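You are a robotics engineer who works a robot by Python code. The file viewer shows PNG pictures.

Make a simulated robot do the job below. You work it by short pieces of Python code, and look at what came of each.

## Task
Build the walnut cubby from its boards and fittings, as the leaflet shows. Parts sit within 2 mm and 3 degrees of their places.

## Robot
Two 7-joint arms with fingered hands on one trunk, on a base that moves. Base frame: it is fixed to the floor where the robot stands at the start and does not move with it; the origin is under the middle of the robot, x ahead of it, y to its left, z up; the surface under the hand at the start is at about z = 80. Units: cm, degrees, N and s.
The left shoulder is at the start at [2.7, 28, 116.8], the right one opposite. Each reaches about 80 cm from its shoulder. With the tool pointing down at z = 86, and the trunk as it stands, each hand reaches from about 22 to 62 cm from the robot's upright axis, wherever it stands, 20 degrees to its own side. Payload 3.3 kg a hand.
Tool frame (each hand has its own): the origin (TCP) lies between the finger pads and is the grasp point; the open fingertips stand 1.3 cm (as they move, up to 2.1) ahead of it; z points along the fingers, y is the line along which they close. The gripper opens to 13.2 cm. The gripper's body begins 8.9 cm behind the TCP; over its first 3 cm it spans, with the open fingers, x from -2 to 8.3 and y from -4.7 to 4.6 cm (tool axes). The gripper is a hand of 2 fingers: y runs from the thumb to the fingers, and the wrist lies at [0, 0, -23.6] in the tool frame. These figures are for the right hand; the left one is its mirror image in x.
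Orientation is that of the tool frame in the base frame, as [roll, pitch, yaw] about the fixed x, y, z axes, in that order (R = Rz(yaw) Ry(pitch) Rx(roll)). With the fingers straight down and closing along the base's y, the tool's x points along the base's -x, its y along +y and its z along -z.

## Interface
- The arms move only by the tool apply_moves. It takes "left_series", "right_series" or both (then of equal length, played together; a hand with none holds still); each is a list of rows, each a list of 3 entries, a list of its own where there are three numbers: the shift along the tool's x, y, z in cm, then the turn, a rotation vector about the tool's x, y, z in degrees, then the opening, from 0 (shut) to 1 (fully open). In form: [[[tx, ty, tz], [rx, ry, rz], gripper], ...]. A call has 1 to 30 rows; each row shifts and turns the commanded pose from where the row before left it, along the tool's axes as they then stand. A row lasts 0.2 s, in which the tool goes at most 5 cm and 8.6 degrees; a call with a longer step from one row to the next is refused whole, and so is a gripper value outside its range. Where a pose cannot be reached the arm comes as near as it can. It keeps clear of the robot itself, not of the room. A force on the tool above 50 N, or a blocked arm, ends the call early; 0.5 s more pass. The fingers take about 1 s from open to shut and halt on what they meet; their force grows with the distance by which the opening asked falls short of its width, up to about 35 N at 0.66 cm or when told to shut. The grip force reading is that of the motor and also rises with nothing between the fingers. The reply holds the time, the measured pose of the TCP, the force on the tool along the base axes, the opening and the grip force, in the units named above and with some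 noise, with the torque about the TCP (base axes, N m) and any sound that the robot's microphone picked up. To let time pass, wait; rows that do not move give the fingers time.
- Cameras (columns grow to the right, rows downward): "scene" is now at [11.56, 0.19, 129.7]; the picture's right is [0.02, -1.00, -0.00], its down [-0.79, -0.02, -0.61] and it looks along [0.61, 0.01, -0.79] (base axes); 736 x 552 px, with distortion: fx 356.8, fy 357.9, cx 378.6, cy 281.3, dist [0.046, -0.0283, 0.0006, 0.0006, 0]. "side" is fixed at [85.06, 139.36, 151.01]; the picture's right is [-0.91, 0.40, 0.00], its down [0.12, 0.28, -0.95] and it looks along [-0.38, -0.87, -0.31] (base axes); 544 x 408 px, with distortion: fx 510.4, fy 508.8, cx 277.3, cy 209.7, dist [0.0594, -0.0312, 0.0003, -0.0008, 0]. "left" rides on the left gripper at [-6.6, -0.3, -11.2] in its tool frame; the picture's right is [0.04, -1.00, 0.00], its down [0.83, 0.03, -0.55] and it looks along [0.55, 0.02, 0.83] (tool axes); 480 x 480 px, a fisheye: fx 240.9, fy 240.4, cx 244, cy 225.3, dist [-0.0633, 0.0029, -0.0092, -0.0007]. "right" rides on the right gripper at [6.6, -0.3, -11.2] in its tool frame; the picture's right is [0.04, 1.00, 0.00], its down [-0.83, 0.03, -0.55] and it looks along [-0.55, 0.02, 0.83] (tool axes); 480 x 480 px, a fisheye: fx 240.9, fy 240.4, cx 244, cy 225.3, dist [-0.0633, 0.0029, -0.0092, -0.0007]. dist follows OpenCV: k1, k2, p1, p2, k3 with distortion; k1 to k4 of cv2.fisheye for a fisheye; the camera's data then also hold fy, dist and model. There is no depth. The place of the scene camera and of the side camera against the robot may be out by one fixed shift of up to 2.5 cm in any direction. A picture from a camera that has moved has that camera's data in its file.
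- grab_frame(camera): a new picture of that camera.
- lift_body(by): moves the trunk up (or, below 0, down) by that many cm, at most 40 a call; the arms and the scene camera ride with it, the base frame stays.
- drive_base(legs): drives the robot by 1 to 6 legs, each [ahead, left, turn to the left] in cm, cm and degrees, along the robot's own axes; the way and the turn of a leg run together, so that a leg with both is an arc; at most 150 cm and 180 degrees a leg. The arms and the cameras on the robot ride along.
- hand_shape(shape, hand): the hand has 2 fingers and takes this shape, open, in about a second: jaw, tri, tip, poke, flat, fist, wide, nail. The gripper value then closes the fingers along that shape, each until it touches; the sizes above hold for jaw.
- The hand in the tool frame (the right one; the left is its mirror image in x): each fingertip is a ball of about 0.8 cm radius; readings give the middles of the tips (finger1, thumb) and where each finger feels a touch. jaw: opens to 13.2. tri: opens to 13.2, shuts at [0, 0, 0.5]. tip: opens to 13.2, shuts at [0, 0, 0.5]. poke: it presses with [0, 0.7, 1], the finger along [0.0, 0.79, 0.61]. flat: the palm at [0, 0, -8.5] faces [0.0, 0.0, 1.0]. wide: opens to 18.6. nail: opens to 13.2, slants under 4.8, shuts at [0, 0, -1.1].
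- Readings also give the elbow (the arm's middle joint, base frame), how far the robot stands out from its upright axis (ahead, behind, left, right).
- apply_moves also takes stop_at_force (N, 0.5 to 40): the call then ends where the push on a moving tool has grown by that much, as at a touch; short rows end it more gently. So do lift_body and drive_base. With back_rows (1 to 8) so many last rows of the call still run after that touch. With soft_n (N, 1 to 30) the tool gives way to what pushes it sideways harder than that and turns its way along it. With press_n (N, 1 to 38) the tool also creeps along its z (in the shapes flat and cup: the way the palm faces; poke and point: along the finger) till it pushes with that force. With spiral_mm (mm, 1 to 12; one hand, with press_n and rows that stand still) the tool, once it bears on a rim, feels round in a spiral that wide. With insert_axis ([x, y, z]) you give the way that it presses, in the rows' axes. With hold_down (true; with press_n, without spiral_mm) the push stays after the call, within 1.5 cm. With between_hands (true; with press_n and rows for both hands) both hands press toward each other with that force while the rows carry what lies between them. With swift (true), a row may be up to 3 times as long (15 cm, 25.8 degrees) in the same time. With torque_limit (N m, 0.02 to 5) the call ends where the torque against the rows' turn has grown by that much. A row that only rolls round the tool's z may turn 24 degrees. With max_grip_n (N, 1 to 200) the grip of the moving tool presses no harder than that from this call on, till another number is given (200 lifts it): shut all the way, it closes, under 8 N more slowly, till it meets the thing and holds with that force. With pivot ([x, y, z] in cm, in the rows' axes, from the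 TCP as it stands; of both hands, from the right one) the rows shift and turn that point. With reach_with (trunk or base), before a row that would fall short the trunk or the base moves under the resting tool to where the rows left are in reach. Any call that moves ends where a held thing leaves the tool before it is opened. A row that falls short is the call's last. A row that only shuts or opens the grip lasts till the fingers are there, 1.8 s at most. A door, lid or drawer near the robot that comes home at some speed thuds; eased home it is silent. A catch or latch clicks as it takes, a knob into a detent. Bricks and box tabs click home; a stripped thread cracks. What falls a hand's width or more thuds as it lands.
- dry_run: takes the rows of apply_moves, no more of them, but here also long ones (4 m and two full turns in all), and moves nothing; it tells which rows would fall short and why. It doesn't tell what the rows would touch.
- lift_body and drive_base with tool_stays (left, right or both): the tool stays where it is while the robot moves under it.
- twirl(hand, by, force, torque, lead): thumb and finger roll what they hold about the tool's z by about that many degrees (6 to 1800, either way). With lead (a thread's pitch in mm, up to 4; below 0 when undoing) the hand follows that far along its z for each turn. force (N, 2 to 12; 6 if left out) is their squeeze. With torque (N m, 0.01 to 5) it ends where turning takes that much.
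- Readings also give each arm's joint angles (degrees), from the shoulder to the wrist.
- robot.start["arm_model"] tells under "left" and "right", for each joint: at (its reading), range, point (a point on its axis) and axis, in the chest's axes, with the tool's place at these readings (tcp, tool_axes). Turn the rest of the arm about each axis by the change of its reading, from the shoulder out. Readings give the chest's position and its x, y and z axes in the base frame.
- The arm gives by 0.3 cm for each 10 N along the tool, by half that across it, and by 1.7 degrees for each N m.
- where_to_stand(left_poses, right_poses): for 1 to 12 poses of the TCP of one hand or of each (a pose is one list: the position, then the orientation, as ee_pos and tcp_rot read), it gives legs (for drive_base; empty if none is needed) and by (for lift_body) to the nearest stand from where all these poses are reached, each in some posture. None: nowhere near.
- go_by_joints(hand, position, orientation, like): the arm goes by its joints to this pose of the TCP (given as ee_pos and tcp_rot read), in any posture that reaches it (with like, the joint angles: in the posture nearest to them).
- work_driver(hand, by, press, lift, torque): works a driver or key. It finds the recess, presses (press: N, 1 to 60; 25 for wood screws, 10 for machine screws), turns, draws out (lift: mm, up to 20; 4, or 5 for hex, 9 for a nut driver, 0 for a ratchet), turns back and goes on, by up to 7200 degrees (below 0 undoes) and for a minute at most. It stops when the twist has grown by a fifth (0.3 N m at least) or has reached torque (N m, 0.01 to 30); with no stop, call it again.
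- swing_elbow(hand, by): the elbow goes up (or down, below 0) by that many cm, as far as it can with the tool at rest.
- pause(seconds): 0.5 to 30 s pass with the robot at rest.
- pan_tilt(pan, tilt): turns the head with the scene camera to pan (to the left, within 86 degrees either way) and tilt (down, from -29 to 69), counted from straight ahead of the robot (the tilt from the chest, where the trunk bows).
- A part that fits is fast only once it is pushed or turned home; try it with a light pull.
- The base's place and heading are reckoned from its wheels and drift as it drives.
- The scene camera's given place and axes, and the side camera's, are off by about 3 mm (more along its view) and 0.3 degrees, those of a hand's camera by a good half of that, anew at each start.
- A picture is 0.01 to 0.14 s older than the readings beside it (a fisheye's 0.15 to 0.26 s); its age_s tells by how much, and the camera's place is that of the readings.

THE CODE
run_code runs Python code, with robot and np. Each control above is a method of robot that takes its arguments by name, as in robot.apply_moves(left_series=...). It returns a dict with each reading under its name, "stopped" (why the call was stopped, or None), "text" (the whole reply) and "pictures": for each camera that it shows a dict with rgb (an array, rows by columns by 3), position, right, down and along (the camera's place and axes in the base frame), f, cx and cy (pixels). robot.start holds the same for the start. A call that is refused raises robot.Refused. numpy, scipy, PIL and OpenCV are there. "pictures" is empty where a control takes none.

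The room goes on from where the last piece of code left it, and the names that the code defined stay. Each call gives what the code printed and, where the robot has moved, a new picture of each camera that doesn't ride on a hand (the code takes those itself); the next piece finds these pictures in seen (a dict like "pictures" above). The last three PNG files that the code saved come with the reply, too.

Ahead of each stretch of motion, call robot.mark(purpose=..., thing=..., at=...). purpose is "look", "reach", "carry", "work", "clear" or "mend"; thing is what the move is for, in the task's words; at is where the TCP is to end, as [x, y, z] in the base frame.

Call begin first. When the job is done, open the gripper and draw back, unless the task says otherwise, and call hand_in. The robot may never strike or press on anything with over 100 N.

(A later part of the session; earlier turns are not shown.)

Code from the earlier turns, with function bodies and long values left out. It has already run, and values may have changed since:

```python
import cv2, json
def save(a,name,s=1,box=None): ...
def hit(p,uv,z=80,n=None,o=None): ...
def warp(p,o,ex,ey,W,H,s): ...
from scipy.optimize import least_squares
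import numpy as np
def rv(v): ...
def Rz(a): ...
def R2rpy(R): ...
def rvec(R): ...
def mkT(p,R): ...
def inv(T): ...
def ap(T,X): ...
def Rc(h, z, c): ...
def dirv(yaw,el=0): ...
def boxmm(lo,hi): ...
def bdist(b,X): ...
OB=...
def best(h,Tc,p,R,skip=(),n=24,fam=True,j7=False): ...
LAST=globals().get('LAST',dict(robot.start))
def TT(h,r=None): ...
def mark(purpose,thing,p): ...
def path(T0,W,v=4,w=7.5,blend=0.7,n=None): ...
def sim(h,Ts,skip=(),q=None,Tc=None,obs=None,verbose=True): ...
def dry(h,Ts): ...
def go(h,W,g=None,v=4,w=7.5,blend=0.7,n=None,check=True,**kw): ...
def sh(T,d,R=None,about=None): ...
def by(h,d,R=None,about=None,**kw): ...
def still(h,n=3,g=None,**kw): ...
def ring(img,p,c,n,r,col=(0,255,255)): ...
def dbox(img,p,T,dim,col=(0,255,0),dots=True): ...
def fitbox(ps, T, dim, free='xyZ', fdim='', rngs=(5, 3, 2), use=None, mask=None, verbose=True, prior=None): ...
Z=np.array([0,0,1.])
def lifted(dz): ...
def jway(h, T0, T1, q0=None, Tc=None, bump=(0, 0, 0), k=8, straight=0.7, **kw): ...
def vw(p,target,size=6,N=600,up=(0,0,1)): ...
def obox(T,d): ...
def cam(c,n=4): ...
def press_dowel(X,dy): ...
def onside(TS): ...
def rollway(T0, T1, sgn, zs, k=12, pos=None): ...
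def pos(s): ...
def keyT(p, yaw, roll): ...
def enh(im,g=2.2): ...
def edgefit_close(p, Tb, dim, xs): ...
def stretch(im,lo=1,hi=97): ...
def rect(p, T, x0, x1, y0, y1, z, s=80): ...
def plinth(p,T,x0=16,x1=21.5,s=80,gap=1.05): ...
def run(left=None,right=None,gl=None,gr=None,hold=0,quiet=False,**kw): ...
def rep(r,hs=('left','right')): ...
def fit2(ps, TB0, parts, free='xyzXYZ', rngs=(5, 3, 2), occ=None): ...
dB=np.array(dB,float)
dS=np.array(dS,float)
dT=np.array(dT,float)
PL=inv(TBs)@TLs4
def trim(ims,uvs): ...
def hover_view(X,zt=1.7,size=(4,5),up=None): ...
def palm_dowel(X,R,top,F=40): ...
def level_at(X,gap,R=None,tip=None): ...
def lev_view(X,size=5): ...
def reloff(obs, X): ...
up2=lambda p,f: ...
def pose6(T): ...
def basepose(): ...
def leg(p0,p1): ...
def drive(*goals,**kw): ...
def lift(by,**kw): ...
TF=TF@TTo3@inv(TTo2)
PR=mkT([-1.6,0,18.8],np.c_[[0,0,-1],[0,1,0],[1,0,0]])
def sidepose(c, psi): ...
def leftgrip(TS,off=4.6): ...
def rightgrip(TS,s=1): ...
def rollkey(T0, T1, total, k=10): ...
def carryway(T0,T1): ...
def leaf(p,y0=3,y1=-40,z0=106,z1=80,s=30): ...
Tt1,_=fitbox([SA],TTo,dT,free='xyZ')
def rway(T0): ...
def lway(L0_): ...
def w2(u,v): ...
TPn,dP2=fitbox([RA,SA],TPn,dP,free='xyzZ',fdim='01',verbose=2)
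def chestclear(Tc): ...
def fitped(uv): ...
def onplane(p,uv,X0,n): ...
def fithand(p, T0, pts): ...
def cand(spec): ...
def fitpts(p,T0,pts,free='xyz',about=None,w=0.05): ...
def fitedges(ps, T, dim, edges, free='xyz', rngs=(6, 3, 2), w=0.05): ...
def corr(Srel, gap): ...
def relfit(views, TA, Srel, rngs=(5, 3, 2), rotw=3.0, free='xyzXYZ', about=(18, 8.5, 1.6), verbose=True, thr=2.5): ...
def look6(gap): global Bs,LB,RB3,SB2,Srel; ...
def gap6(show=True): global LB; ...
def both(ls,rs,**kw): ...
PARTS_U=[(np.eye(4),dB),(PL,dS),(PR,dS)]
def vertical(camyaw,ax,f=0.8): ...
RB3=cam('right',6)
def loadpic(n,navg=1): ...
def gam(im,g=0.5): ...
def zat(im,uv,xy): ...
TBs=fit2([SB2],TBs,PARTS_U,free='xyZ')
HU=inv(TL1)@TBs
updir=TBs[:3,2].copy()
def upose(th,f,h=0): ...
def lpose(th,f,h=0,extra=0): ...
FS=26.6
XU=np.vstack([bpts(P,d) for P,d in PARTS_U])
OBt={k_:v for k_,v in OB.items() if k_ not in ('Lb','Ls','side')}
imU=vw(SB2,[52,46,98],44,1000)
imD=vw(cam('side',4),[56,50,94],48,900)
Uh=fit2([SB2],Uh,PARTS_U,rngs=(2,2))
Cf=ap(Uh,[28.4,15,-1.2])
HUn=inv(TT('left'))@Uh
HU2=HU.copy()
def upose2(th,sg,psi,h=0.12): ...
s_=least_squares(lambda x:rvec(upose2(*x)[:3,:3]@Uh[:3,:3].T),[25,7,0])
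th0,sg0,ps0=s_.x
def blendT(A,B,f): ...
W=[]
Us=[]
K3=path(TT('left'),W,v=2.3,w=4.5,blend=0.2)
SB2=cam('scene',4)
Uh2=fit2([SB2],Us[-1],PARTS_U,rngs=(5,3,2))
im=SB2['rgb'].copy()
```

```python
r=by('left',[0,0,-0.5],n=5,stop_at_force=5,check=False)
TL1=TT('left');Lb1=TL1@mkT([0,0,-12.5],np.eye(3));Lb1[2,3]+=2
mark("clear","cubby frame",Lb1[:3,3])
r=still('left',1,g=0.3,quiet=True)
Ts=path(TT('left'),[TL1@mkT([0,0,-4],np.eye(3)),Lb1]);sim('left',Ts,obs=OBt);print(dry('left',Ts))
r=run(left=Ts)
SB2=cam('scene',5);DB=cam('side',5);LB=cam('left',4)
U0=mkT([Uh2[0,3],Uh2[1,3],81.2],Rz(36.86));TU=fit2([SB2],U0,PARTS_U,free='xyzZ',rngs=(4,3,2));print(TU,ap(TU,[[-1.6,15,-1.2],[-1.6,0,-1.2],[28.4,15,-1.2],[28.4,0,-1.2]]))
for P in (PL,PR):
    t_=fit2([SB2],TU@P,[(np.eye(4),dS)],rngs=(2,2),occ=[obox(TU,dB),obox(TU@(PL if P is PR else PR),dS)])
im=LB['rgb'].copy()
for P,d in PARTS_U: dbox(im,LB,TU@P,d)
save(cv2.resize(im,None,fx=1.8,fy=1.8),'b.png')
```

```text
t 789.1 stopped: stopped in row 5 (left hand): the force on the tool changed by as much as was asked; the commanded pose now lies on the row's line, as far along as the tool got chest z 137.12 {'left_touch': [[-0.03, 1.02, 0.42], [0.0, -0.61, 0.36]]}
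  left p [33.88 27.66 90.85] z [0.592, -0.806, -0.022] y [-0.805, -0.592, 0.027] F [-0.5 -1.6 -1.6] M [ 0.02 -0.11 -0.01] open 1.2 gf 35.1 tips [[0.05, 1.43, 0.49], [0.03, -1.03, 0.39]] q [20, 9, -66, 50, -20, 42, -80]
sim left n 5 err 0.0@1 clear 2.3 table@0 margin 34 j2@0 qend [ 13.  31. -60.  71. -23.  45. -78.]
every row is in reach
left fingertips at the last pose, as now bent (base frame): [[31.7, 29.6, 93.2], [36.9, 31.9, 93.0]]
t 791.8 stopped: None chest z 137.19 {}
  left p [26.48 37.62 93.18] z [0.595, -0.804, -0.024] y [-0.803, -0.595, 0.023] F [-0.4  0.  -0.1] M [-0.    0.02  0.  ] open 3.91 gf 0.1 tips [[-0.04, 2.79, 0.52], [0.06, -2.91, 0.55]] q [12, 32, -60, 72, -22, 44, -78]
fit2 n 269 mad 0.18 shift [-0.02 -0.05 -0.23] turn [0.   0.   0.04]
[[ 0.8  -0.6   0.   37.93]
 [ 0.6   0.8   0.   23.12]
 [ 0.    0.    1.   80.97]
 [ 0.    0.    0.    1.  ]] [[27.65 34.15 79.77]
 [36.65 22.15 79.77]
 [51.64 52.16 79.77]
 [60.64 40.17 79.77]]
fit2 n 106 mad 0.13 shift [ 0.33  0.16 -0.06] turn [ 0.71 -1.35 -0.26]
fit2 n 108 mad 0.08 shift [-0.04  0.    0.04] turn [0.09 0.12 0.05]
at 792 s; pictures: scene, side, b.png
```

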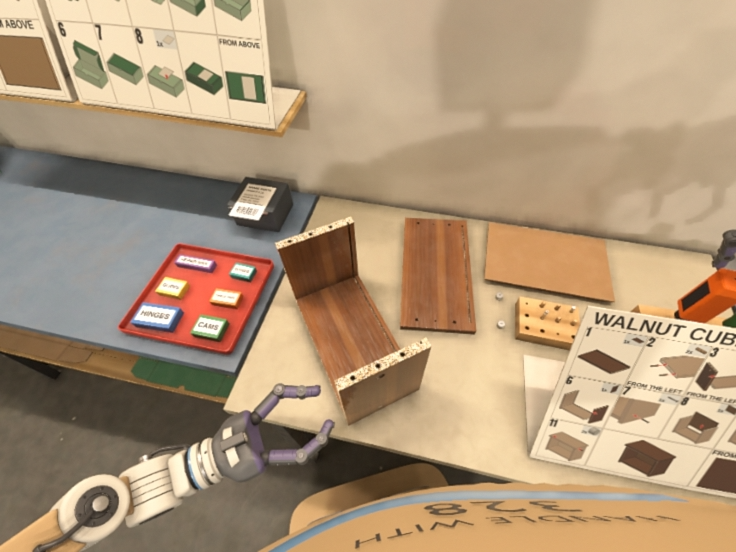

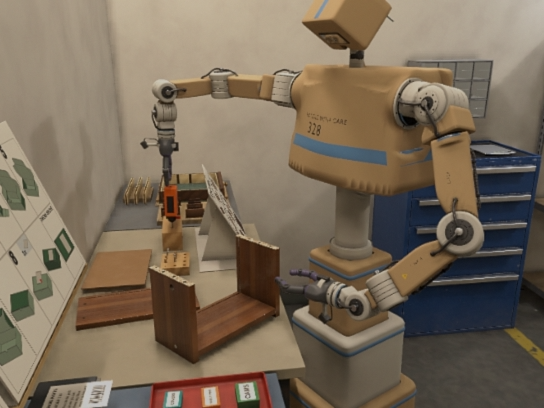

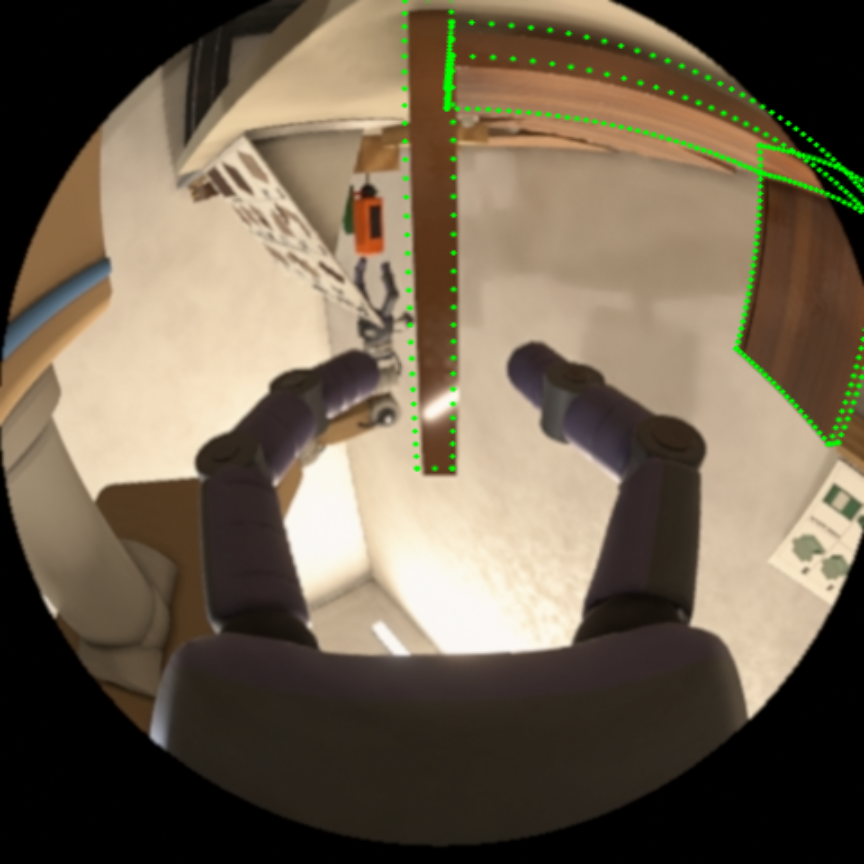

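```python
TU[2,3]=81.2;TU=fit2([SB2,LB],TU,PARTS_U,free='xyZ',rngs=(4,3,2))
for k_ in ('Lb','Ls','side'): OB.pop(k_,None)
def setU(TU): OB['Ub']=obox(TU,dB);OB['Ul']=obox(TU@PL,dS);OB['Ur']=obox(TU@PR,dS)
setU(TU);OB['top']=obox(Tt1,dT);OB['cam1']=boxmm([59,6.9,80],[60.5,8.5,81.2]);OB['cam2']=boxmm([52,6.5,80],[53.5,8.1,81.2])
pb=np.array([65.4,8.7,81.9]);out=[]
for dz_ in (0,-3,-6):
  for yaw in (-12,-20,-28):
    for el in (-33,-38):
        R=Rc('right',dirv(yaw,el),dirv(yaw-90));a=best('right',lifted(dz_),pb,R,skip=('table','panel','cam1','top'),j7=True,n=30)
        if a[1] is not None: print(dz_,yaw,el,round(float(a[0]),1),a[1].round().astype(int).tolist(),float(a[2][0]),a[2][1],a[2][2].tolist())
save(gam(vw(LB,[68,2,81],30,1200))['rgb'][400:800],'a.png')
```

```text
fit2 n 354 mad 0.26 shift [-0.08 -0.01  0.  ] turn [0.   0.   0.03]
0 -12 -33 9.7 [20, -4, -11, 37, 39, -9, -156] 2.4 bolt1 [27.0, 5.0, 111.0]
0 -12 -38 10.9 [19, 0, -17, 44, 38, -22, -153] 2.7 bolt1 [28.0, 3.0, 110.0]
0 -20 -33 14.0 [50, 6, -123, 29, -30, -51, -9] 3.5 block [37.0, 6.0, 117.0]
0 -20 -38 16.0 [55, 6, -131, 33, -38, -43, 2] 4.1 bolt1 [38.0, 6.0, 119.0]
0 -28 -33 9.6 [41, 0, -92, 12, 0, -54, -51] 4.2 block [33.0, 8.0, 115.0]
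0 -28 -38 16.5 [48, 3, -107, 19, -28, -49, -22] 4.8 block [36.0, 8.0, 117.0]
-3 -12 -33 9.7 [15, -2, -13, 53, 42, -18, -161] 2.4 bolt1 [26.0, 3.0, 107.0]
-3 -12 -38 9.6 [65, 15, -137, 59, -37, -50, 5] 2.4 leaf [42.0, 3.0, 120.0]
-3 -20 -33 12.3 [59, 6, -135, 42, -46, -49, 13] 3.5 block [39.0, 7.0, 117.0]
-3 -20 -38 16.1 [61, 11, -129, 48, -45, -48, 8] 4.0 leaf [41.0, 5.0, 119.0]
-3 -28 -33 16.6 [53, 3, -118, 27, -43, -52, -1] 4.2 block [37.0, 8.0, 116.0]
-3 -28 -38 19.1 [57, 7, -117, 35, -46, -50, 1] 4.8 block [39.0, 7.0, 117.0]
-6 -12 -33 8.8 [67, 14, -137, 65, -44, -57, 13] 2.2 leaf [43.0, 3.0, 118.0]
-6 -12 -38 9.8 [70, 17, -136, 68, -43, -53, 9] 2.5 leaf [44.0, 2.0, 120.0]
-6 -20 -33 10.8 [65, 8, -136, 53, -55, -50, 22] 3.5 block [41.0, 7.0, 117.0]
-6 -20 -38 15.4 [67, 13, -130, 58, -52, -50, 15] 3.9 leaf [42.0, 4.0, 118.0]
-6 -28 -33 15.7 [59, 8, -117, 41, -55, -57, 8] 3.9 leaf [40.0, 7.0, 115.0]
-6 -28 -38 16.0 [62, 11, -115, 47, -56, -53, 8] 4.0 leaf [41.0, 5.0, 116.0]
at 792 s; pictures: a.png
```

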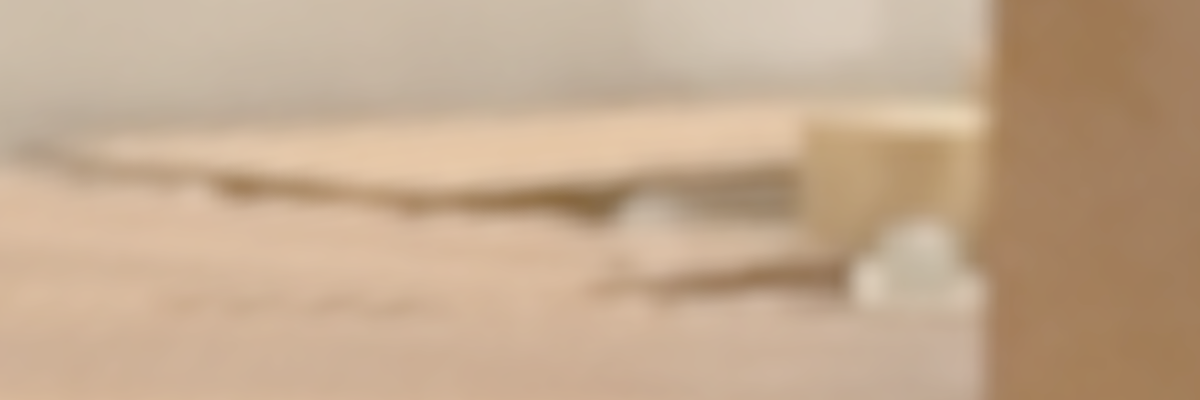

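```python
T=RB3['TR'];J56=[ap(inv(T),onplane(RB3,(u/1.6,v/1.6),ap(T,[1.1,0,-3]),T[:3,0])) for u,v in [(180,400),(598,402),(258,337),(541,339)]];print(np.array(J56))
J56=np.array(J56)
def lowfinger(op,side):
    f_=(op-2.92)/(5.6-2.92);a=np.array([[2.25,0.47],[3.27,-1.8],[4.76,-4.52]]);b=np.array([[3.64,0.5],[np.abs(J56[2:,1]).mean(),J56[2:,2].mean()],[np.abs(J56[:2,1]).mean(),J56[:2,2].mean()]])
    c=a+(b-a)*f_;return np.c_[np.zeros(3),side*c[:,0],c[:,1]]
for op in (3,4,5,6):
    F_=lowfinger(op,1)
    for pit in range(10,45):
        z=-F_[:,2]*np.sin(np.radians(pit))-F_[:,1]*np.cos(np.radians(pit))-np.array([0.8,1.0,1.15])
        if z[0]<=z[1:].min(): print(op,pit,(z-z[0]).round(2),F_.round(2).tolist());break
```

```text
[[ 1.1  -5.21 -5.09]
 [ 1.1   5.31 -4.72]
 [ 1.1  -3.94 -2.09]
 [ 1.1   4.64 -1.64]]
3 30 [0.   0.06 0.  ] [[0.0, 2.29, 0.47], [0.0, 3.3, -1.8], [0.0, 4.77, -4.53]]
4 27 [0.   0.07 0.07] [[0.0, 2.81, 0.48], [0.0, 3.68, -1.82], [0.0, 4.96, -4.67]]
5 23 [0.   0.04 0.05] [[0.0, 3.33, 0.49], [0.0, 4.06, -1.85], [0.0, 5.15, -4.82]]
6 19 [0.   0.01 0.02] [[0.0, 3.85, 0.5], [0.0, 4.44, -1.87], [0.0, 5.33, -4.96]]
at 792 s; pictures: none, as the robot has not moved
```

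```python
YP=-17;Rp=Rc('right',dirv(YP,-27),dirv(YP-90));sd=1 if Rp[2,1]<0 else -1;FL=lowfinger(4.5,sd);print(sd)
ballE=np.array([66.8,8.05,80.82]);TpE=mkT(ballE-Rp@FL[0],Rp);TpS=sh(TpE,-4.0*dirv(YP));TpH=sh(TpS,[0.5,0,6])
T0=TT('right');T1=sh(T0,[0,2,2.5])
for dz_ in (0,-3):
    Tc=lifted(dz_);W=[T1]+jway('right',T1,TpH,Tc=Tc,bump=(4,0,5),j7=-10,straight=0.75)
    B=path(T0,W,w=8);Q,_,c_=sim('right',B,Tc=Tc,skip=('drv',));print(Q.round()[::4],c_.round(1))
    Q2,_,c2=sim('right',path(TpH,[TpS,TpE],v=1.5),q=Q[-1],Tc=Tc,skip=('table','panel','cam1','top'));print(Q2.round()[[0,-1]],c2.round(1))
    if dz_==0: BP1=B
for T in (TpS,TpE):
    X=np.vstack([np.linspace(*ap(T,FL[1:]),4),np.linspace(ap(T,FL[2]),ap(T,[0,3*sd,-11]),5)]);print({k_:round(float(bdist(OB[k_],X).min()-1.15),2) for k_ in ('top','cam1','cam2','block')})
print(dry('right',BP1))
```

```text
1
sim right n 20 err 0.0@3 clear 4.7 top@19 margin 1 j5@0 qend [  61.   15. -122.   61.  -54.  -70.   12.]
[[ 111.   81. -117.   75.  -83.    3. -154.]
 [ 113.   66. -126.   88.  -81.  -10. -109.]
 [ 100.   46. -126.   87.  -80.  -28.  -64.]
 [  85.   31. -125.   81.  -78.  -47.  -23.]
 [  69.   20. -122.   69.  -68.  -64.    4.]] [10.2 12.1 13.  13.8 14.4 14.9 15.2 15.5 14.9 13.9 11.7  9.6  7.7  6.1  5.1  4.7  5.   5.9  5.5  4.7]
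sim right n 9 err 0.0@7 clear 3.0 bolt1@8 margin 14 j3@8 qend [  50.    5. -133.   27.  -30.  -51.   -3.]
[[  61.   14. -123.   60.  -52.  -70.   11.]
 [  50.    5. -133.   27.  -30.  -51.   -3.]] [4.7 4.7 4.6 4.4 4.2 4.  3.5 3.1 3. ]
sim right n 21 err 0.0@3 clear 4.7 top@20 margin 1 j3@0 qend [  69.   10. -133.   66.  -70.  -62.   34.]
[[ 138.   78. -146.   78.  -82.    9. -152.]
 [ 130.   63. -143.   90.  -79.   -3. -109.]
 [ 113.   42. -140.   90.  -80.  -17.  -63.]
 [  97.   26. -138.   85.  -81.  -34.  -19.]
 [  81.   16. -136.   76.  -79.  -51.   16.]
 [  69.   10. -133.   66.  -70.  -62.   34.]] [10.2 12.1 12.9 13.6 14.2 14.7 15.1 15.3 15.5 14.9 13.3 11.2  9.3  7.6  6.3  5.4  5.2  5.5  6.2  5.4  4.7]
sim right n 9 err 0.0@7 clear 3.0 bolt1@8 margin 4 j3@8 qend [  60.    5. -143.   41.  -45.  -50.   18.]
[[  68.    9. -133.   65.  -69.  -62.   34.]
 [  60.    5. -143.   41.  -45.  -50.   18.]] [4.7 4.3 3.7 3.2 3.  3.6 3.5 3.1 3. ]
{'top': 0.63, 'cam1': 0.29, 'cam2': 3.4, 'block': 4.6}
{'top': 2.08, 'cam1': 0.4, 'cam2': 5.35, 'block': 4.47}
every row is in reach
right fingertips at the last pose, as now bent (base frame): [[64.2, -4.0, 86.4], [67.1, -5.6, 92.9]]
at 792 s; pictures: scene, side
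```

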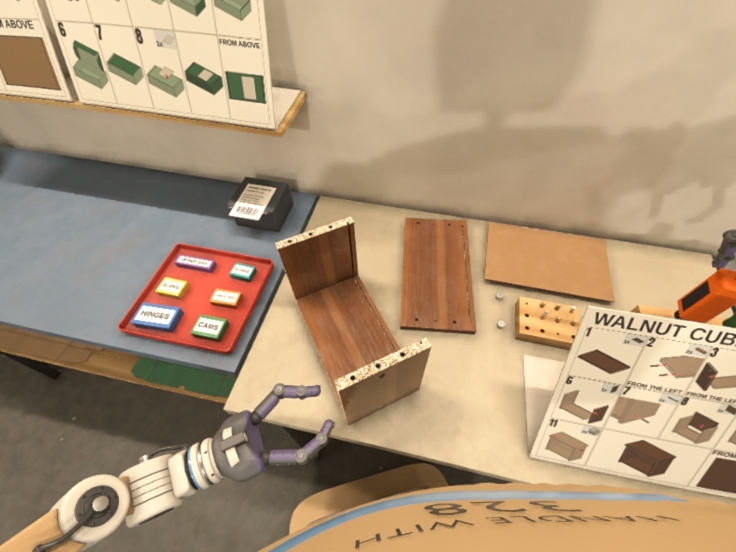

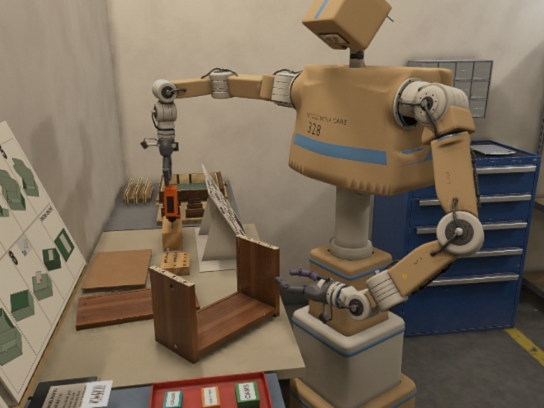

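```python
mark("reach","back panel",TpE[:3,3])
r=run(right=BP1,gr=0.34);print(ap(inv(TF),LAST['right_elbow']))
RB3=cam('right',6);SB2=cam('scene',4)
im=RB3['rgb'].copy();TPn2=TPn.copy();TPn2[2,3]=81.5
dbox(im,RB3,TPn2,dP2,(255,255,0));dbox(im,RB3,Tt1,dT)
for b_ in (ap(TpS,FL[0]),ballE): ring(im,RB3,b_*[1,1,0]+[0,0,80],Z,0.8)
save(cv2.resize(im,None,fx=2,fy=2),'b.png')
a=warp(RB3,[52,16,80],[0,-1,0],[1,0,0],16,20,45);save(a,'a.png')
```

```text
t 796.5 stopped: None chest z 137.06 {}
  right p [64.36  8.97 89.86] z [0.852, -0.258, -0.456] y [-0.435, 0.134, -0.89] F [-0.3  1.2  0.3] M [-0.02 -0.   -0.01] open 4.51 gf 0.2 tips [[0.04, 2.96, 0.51], [-0.1, -3.12, 0.51]] q [61, 16, -121, 64, -54, -73, 11]
[ 41.77   2.58 122.1 ]
at 796 s; pictures: scene, side, b.png, a.png
```

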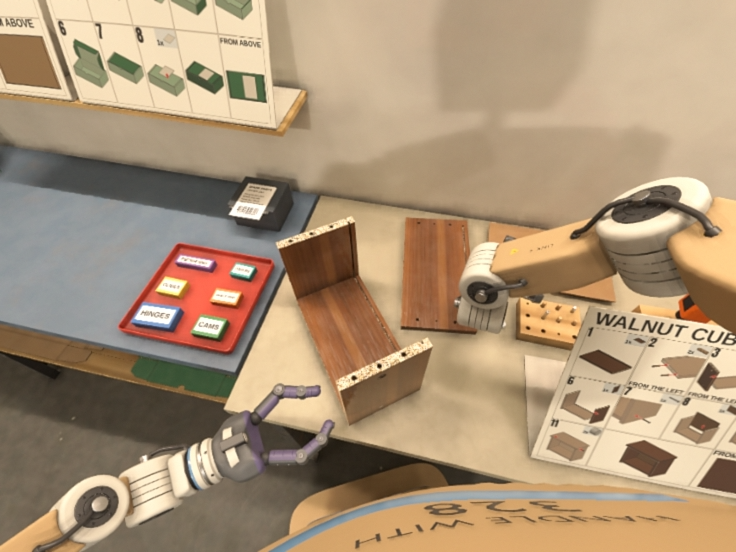

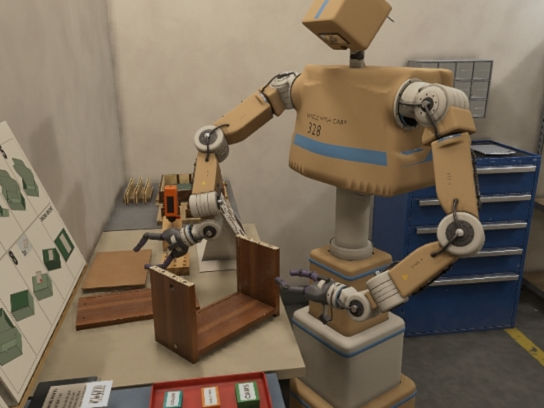

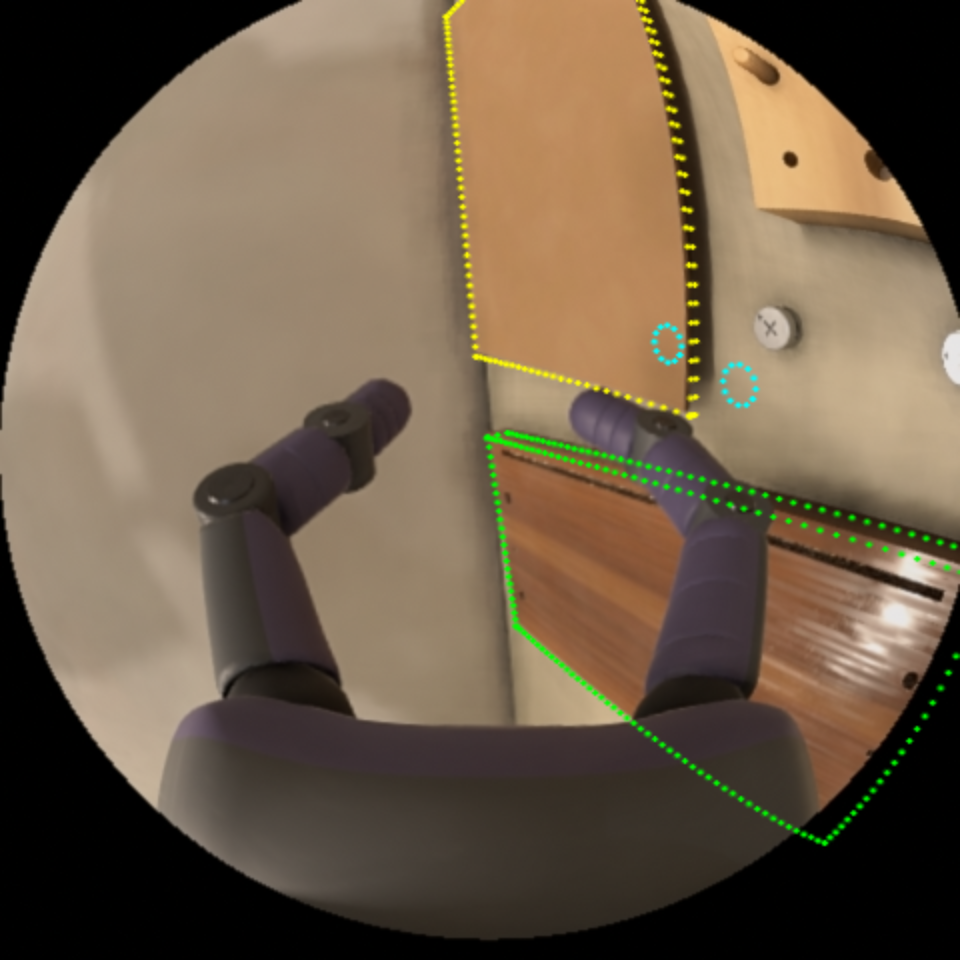

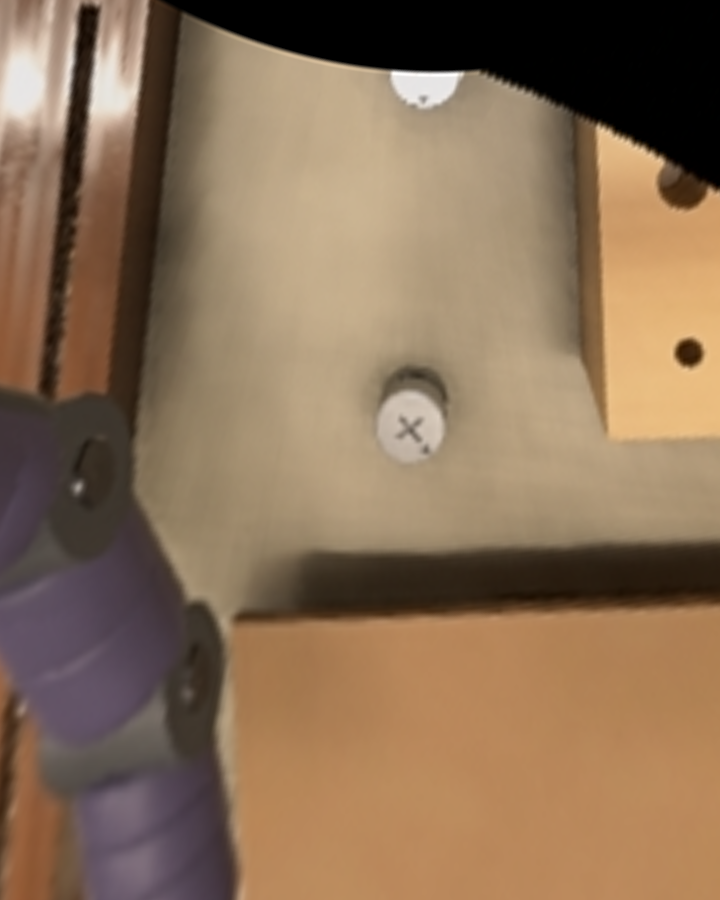

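```python
TpE=sh(TpE,[0,-0.22,0]);TpS=sh(TpS,[0,-0.22,0]);OB['cam1']=boxmm([60.1,6.1,80],[61.5,7.5,81.2])
r=go('right',[sh(TpS,[0,0,3]),sh(TpS,[0,0,0.8])],v=1.8,check=False,quiet=True,blend=0.3)
r=go('right',[sh(TpS,[0,0,-0.4])],v=0.2,stop_at_force=2.5,check=False);print(ap(inv(TF),LAST['right_elbow']),ap(TT('right'),LAST['right_fingertips']))
RB3=cam('right',6);im=RB3['rgb'].copy();dbox(im,RB3,TPn2,dP2,(255,255,0));save(cv2.resize(im,None,fx=2,fy=2),'b.png')
save(gam(vw(RB3,[64,8.7,81],9,800),0.7)['rgb'],'a.png')
```

```text
t 799.3 stopped: stopped in row 4 (right hand): the force on the tool changed by as much as was asked; the commanded pose now lies on the row's line, as far along as the tool got chest z 137.06 {'right_touch': [[-0.06, 5.13, -0.66], None]}
  right p [63.78  8.73 84.28] z [0.852, -0.261, -0.454] y [-0.435, 0.131, -0.891] F [-0.6 -0.1  1.2] M [ 0.03  0.03 -0.04] open 4.36 gf 0.2 tips [[0.02, 2.98, 0.6], [-0.1, -3.12, 0.51]] q [54, 9, -129, 46, -39, -64, 5]
[ 38.47   5.09 118.48] [[62.99  8.95 81.35]
 [65.6   8.29 86.83]]
at 799 s; pictures: scene, side, b.png, a.png
```

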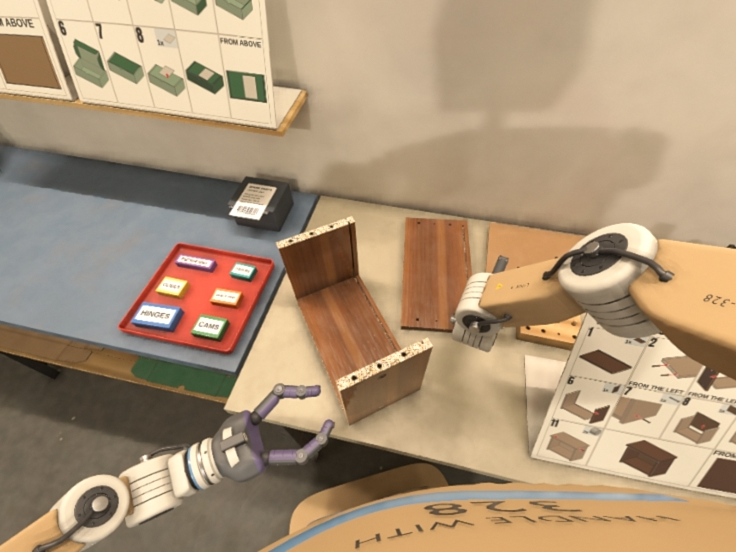

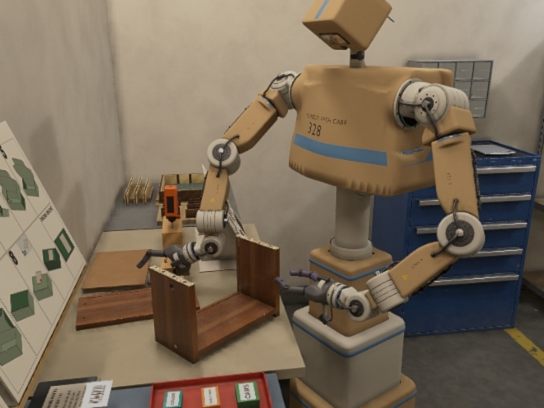

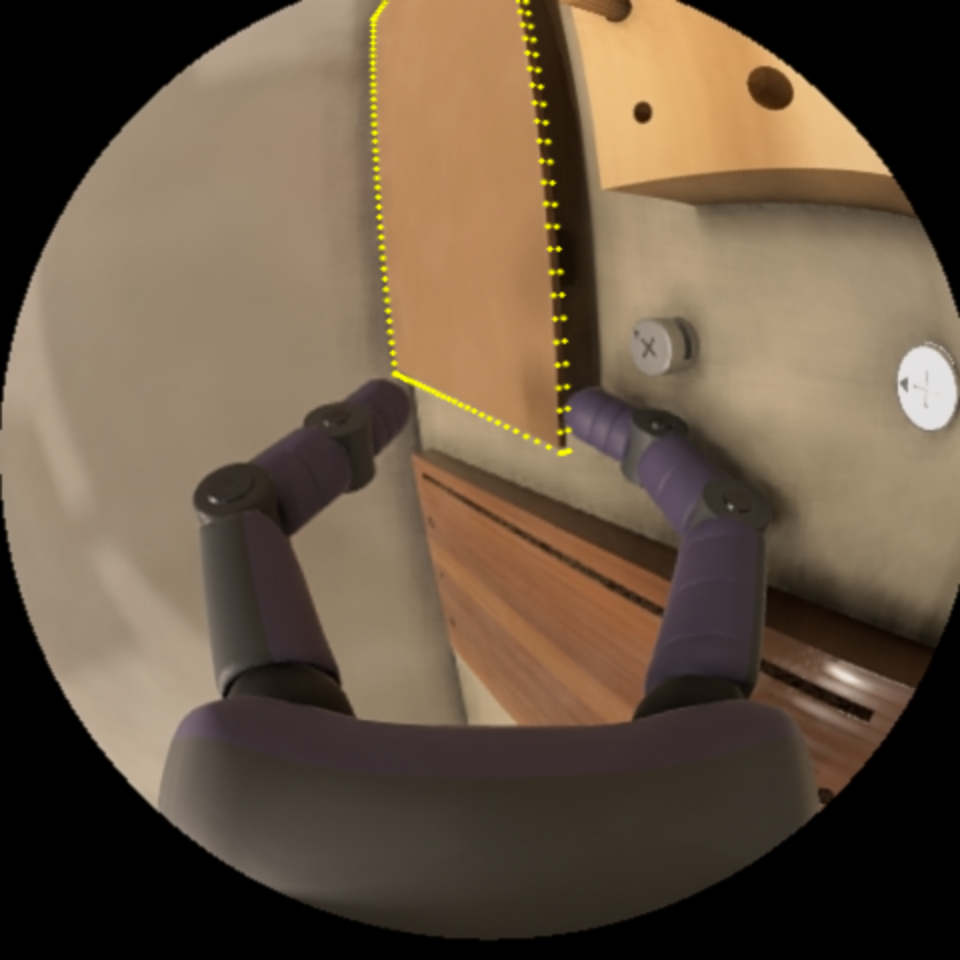

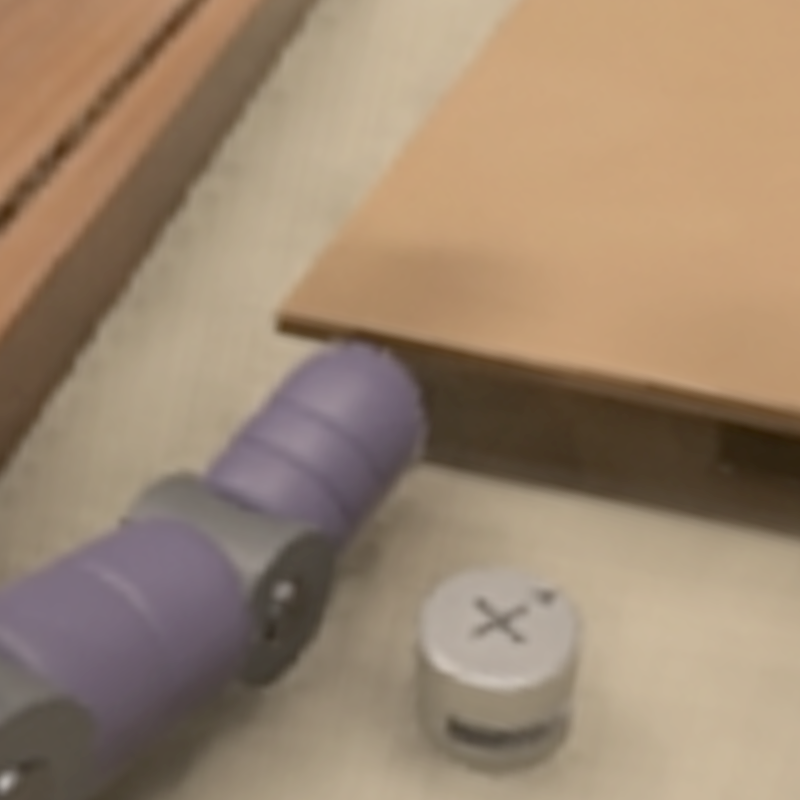

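```python
T=TT('right');Jd=ap(T,[0,4.15,-1.6]);axp=dirv(YP+90)
T1=sh(T,[0,0,0.06],rv(11.5*axp),Jd);print(T1[:3,2],ap(T1,LAST['right_fingertips']))
r=go('right',[T1],w=3,check=False,stop_at_force=4);print(ap(TT('right'),LAST['right_fingertips']))
RB3=cam('right',6);im=RB3['rgb'].copy();dbox(im,RB3,TPn2,dP2,(255,255,0));save(cv2.resize(im,None,fx=2,fy=2),'b.png')
save(gam(vw(RB3,[64,8.7,81],9,800),0.7)['rgb'],'a.png')
```

```text
[ 0.75 -0.23 -0.62] [[62.95  8.96 80.91]
 [66.55  7.99 85.74]]
t 800.9 stopped: None chest z 137.06 {'right_touch': [[0.03, 5.2, -0.56], None]}
  right p [64.19  8.74 83.67] z [0.748, -0.231, -0.623] y [-0.595, 0.182, -0.783] F [ 0.2 -0.2  1.6] M [ 0.01  0.01 -0.02] open 4.49 gf 0.2 tips [[0.01, 2.95, 0.53], [-0.1, -3.12, 0.51]] q [60, 15, -128, 54, -40, -53, 2]
[[62.83  9.14 81.03]
 [66.46  8.15 85.79]]
at 801 s; pictures: scene, side, b.png, a.png
```

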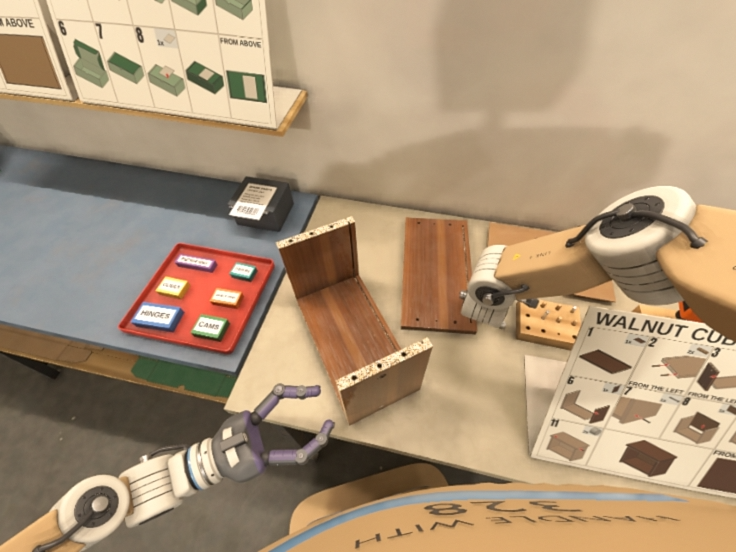

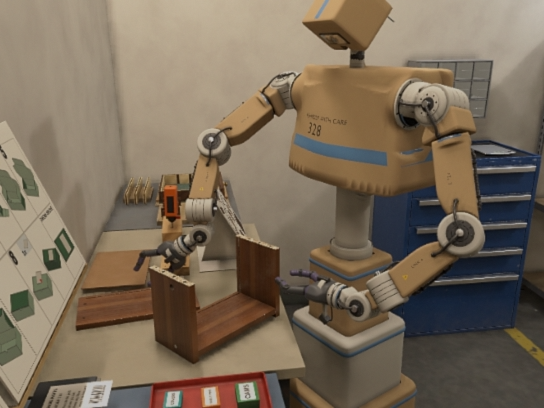

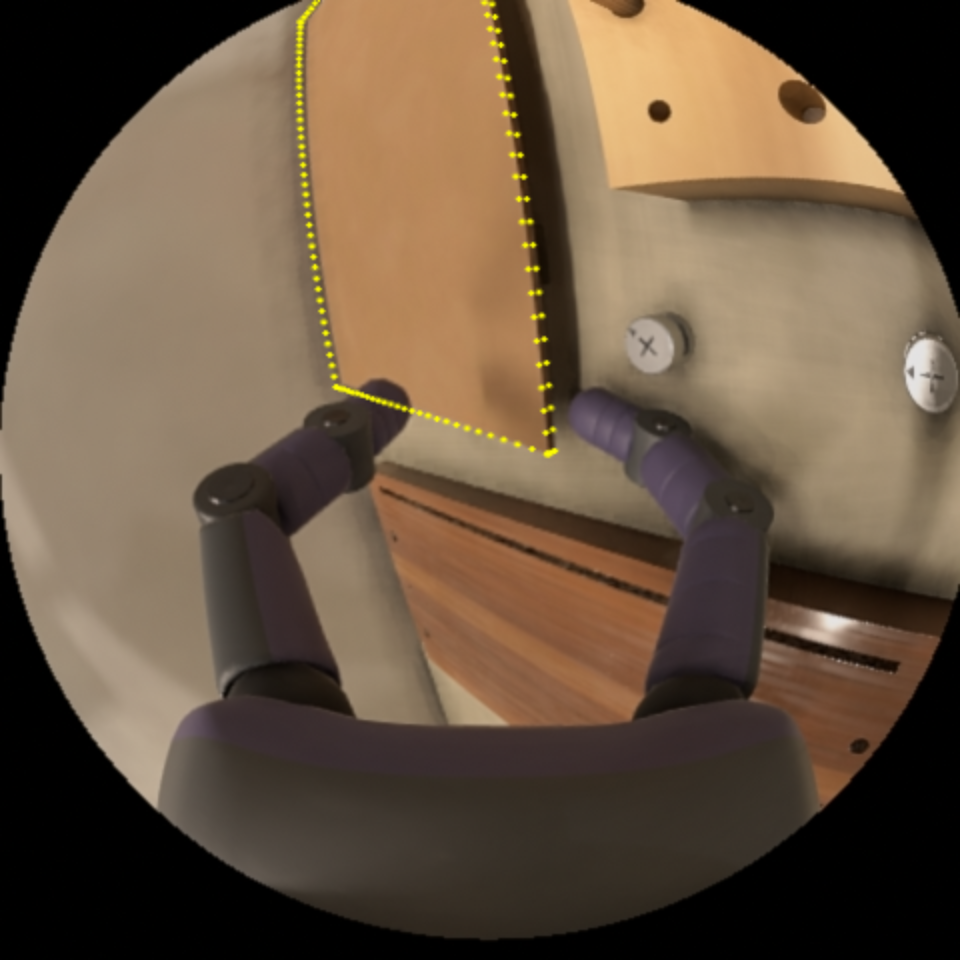

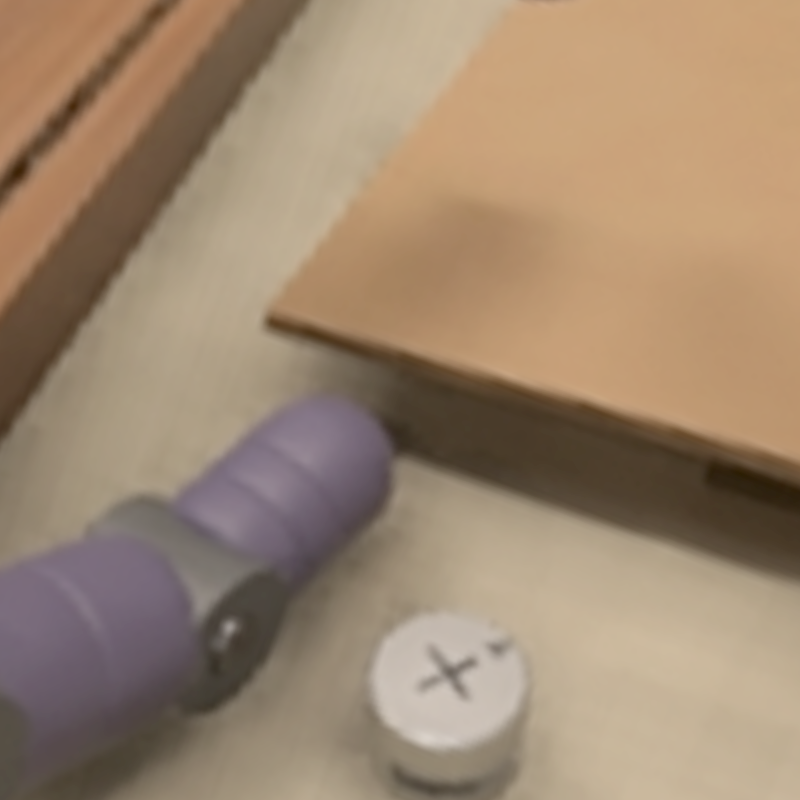

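```python
T=TT('right');Jd=ap(T,[0,4.3,-1.25])
T1=sh(T,[0,0,-0.04],rv(6.5*axp),Jd);print(ap(T1,LAST['right_fingertips']))
T2=sh(T1,3.0*dirv(YP))
r=run(right=path(T,[T1],w=3)+path(T1,[T2],v=0.5),stop_at_force=6);print(ap(TT('right'),LAST['right_fingertips']))
RB3=cam('right',6);im=RB3['rgb'].copy();dbox(im,RB3,TPn2,dP2,(255,255,0));save(cv2.resize(im,None,fx=2,fy=2),'b.png')
save(gam(vw(RB3,[65,8.5,81],9,800),0.7)['rgb'],'a.png')
```

```text
[[62.81  9.15 80.74]
 [66.93  8.   85.04]]
t 803.8 stopped: None chest z 137.13 {'right_touch': [[0.03, 3.6, 0.93], None]}
  right p [67.39  7.82 83.32] z [0.674, -0.21, -0.708] y [-0.678, 0.206, -0.706] F [-2.6  1.4  5.5] M [0.06 0.15 0.  ] open 4.55 gf 0.1 tips [[-0.02, 3.2, 0.55], [-0.1, -3.12, 0.51]] q [62, 18, -125, 48, -34, -40, -8]
[[65.6   8.39 80.67]
 [69.88  7.17 85.16]]
at 804 s; pictures: scene, side, b.png, a.png
```

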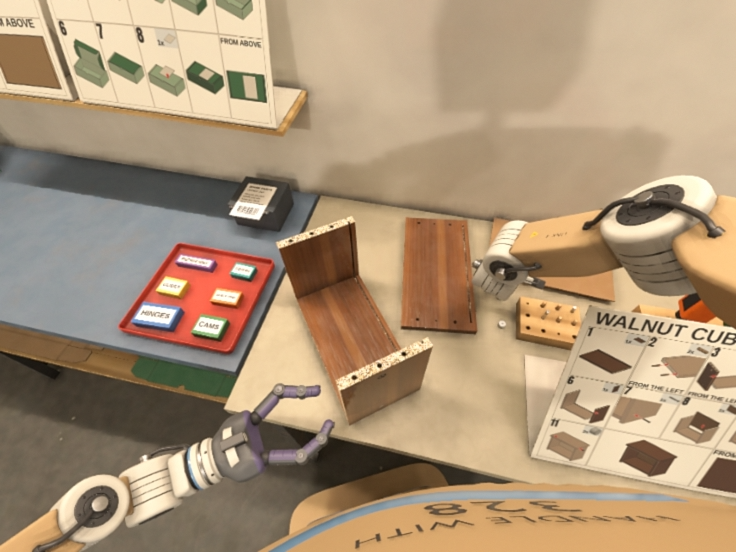

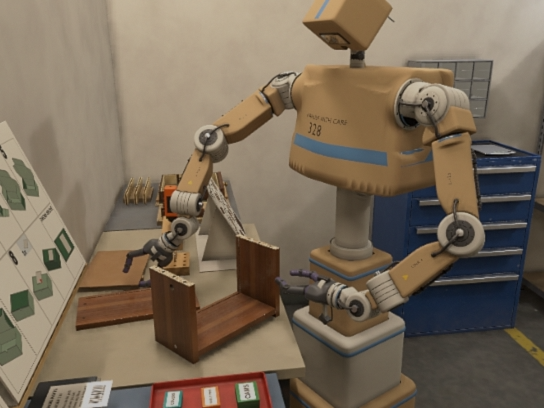

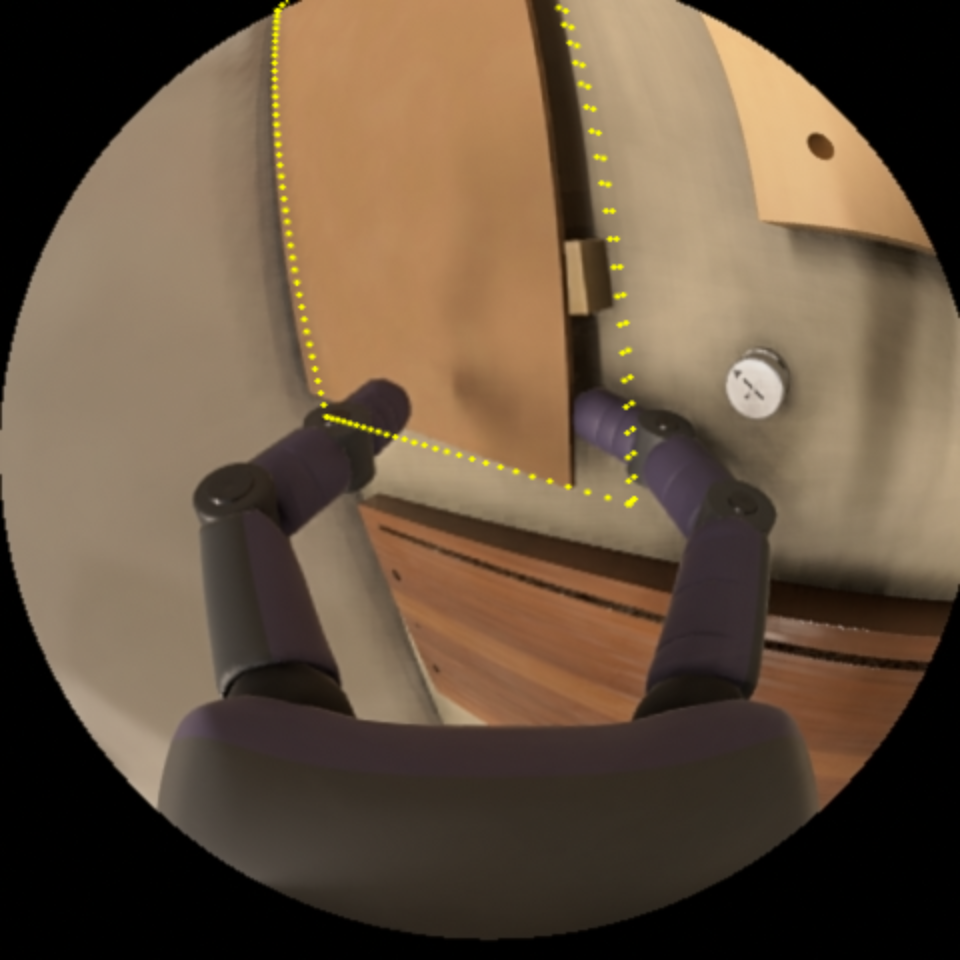

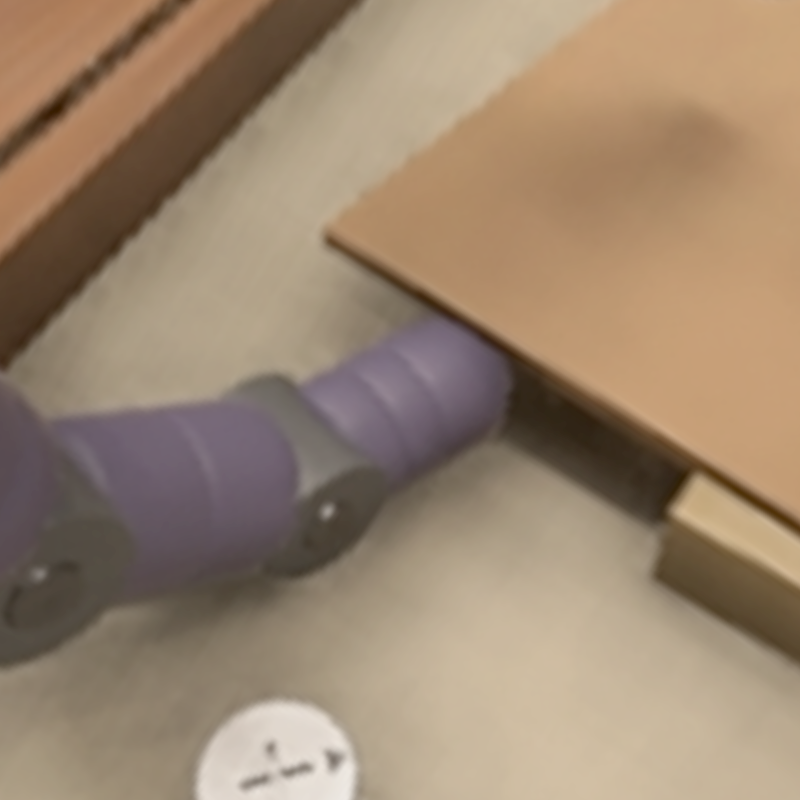

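```python
im=vw(RB3,[65,8.5,81],9,800)
b0=hit(im,(657,575),79.95);print(b0,zat(im,(670,510),b0[:2]),zat(im,(688,472),b0[:2]+[0.45,0]))
TPq,_=fitbox([RB3],sh(TPn2,[1.0,0,0],Rz(-3.5),ap(TPn2,[14,9,0])),dP2,free='xyZ',rngs=(8,5,3,2));print(ap(TPq,[[0,0,0],[0,18.3,0],[28,18.3,0],[28,0,0]]))
im=RB3['rgb'].copy();dbox(im,RB3,TPq,dP2,(255,255,0));save(cv2.resize(im,None,fx=2,fy=2),'b.png')
print('wall',hit(RB3,(350/2,480/2),80),hit(RB3,(425/2,680/2),80))
T=TT('right');print('ball',ap(inv(TPq),ap(T,LAST['right_fingertips'][0])))
```

```text
[65.25  5.22 79.95] (81.21, array([7., 2.])) (81.34, array([11.,  4.]))
fit c [73.45 -4.43 81.65] o [65.83 10.4  81.5 ] rpy [  0.     0.   -96.08] dim [27.88 18.29  0.3 ] n 64 mad 0.07
[[ 65.83  10.4   81.5 ]
 [ 84.02   8.46  81.5 ]
 [ 81.06 -19.38  81.5 ]
 [ 62.86 -17.44  81.5 ]]
wall [85.85 15.4  80.  ] [85.3 35.1 80. ]
ball [ 2.02 -0.02 -0.83]
at 804 s; pictures: b.png
```

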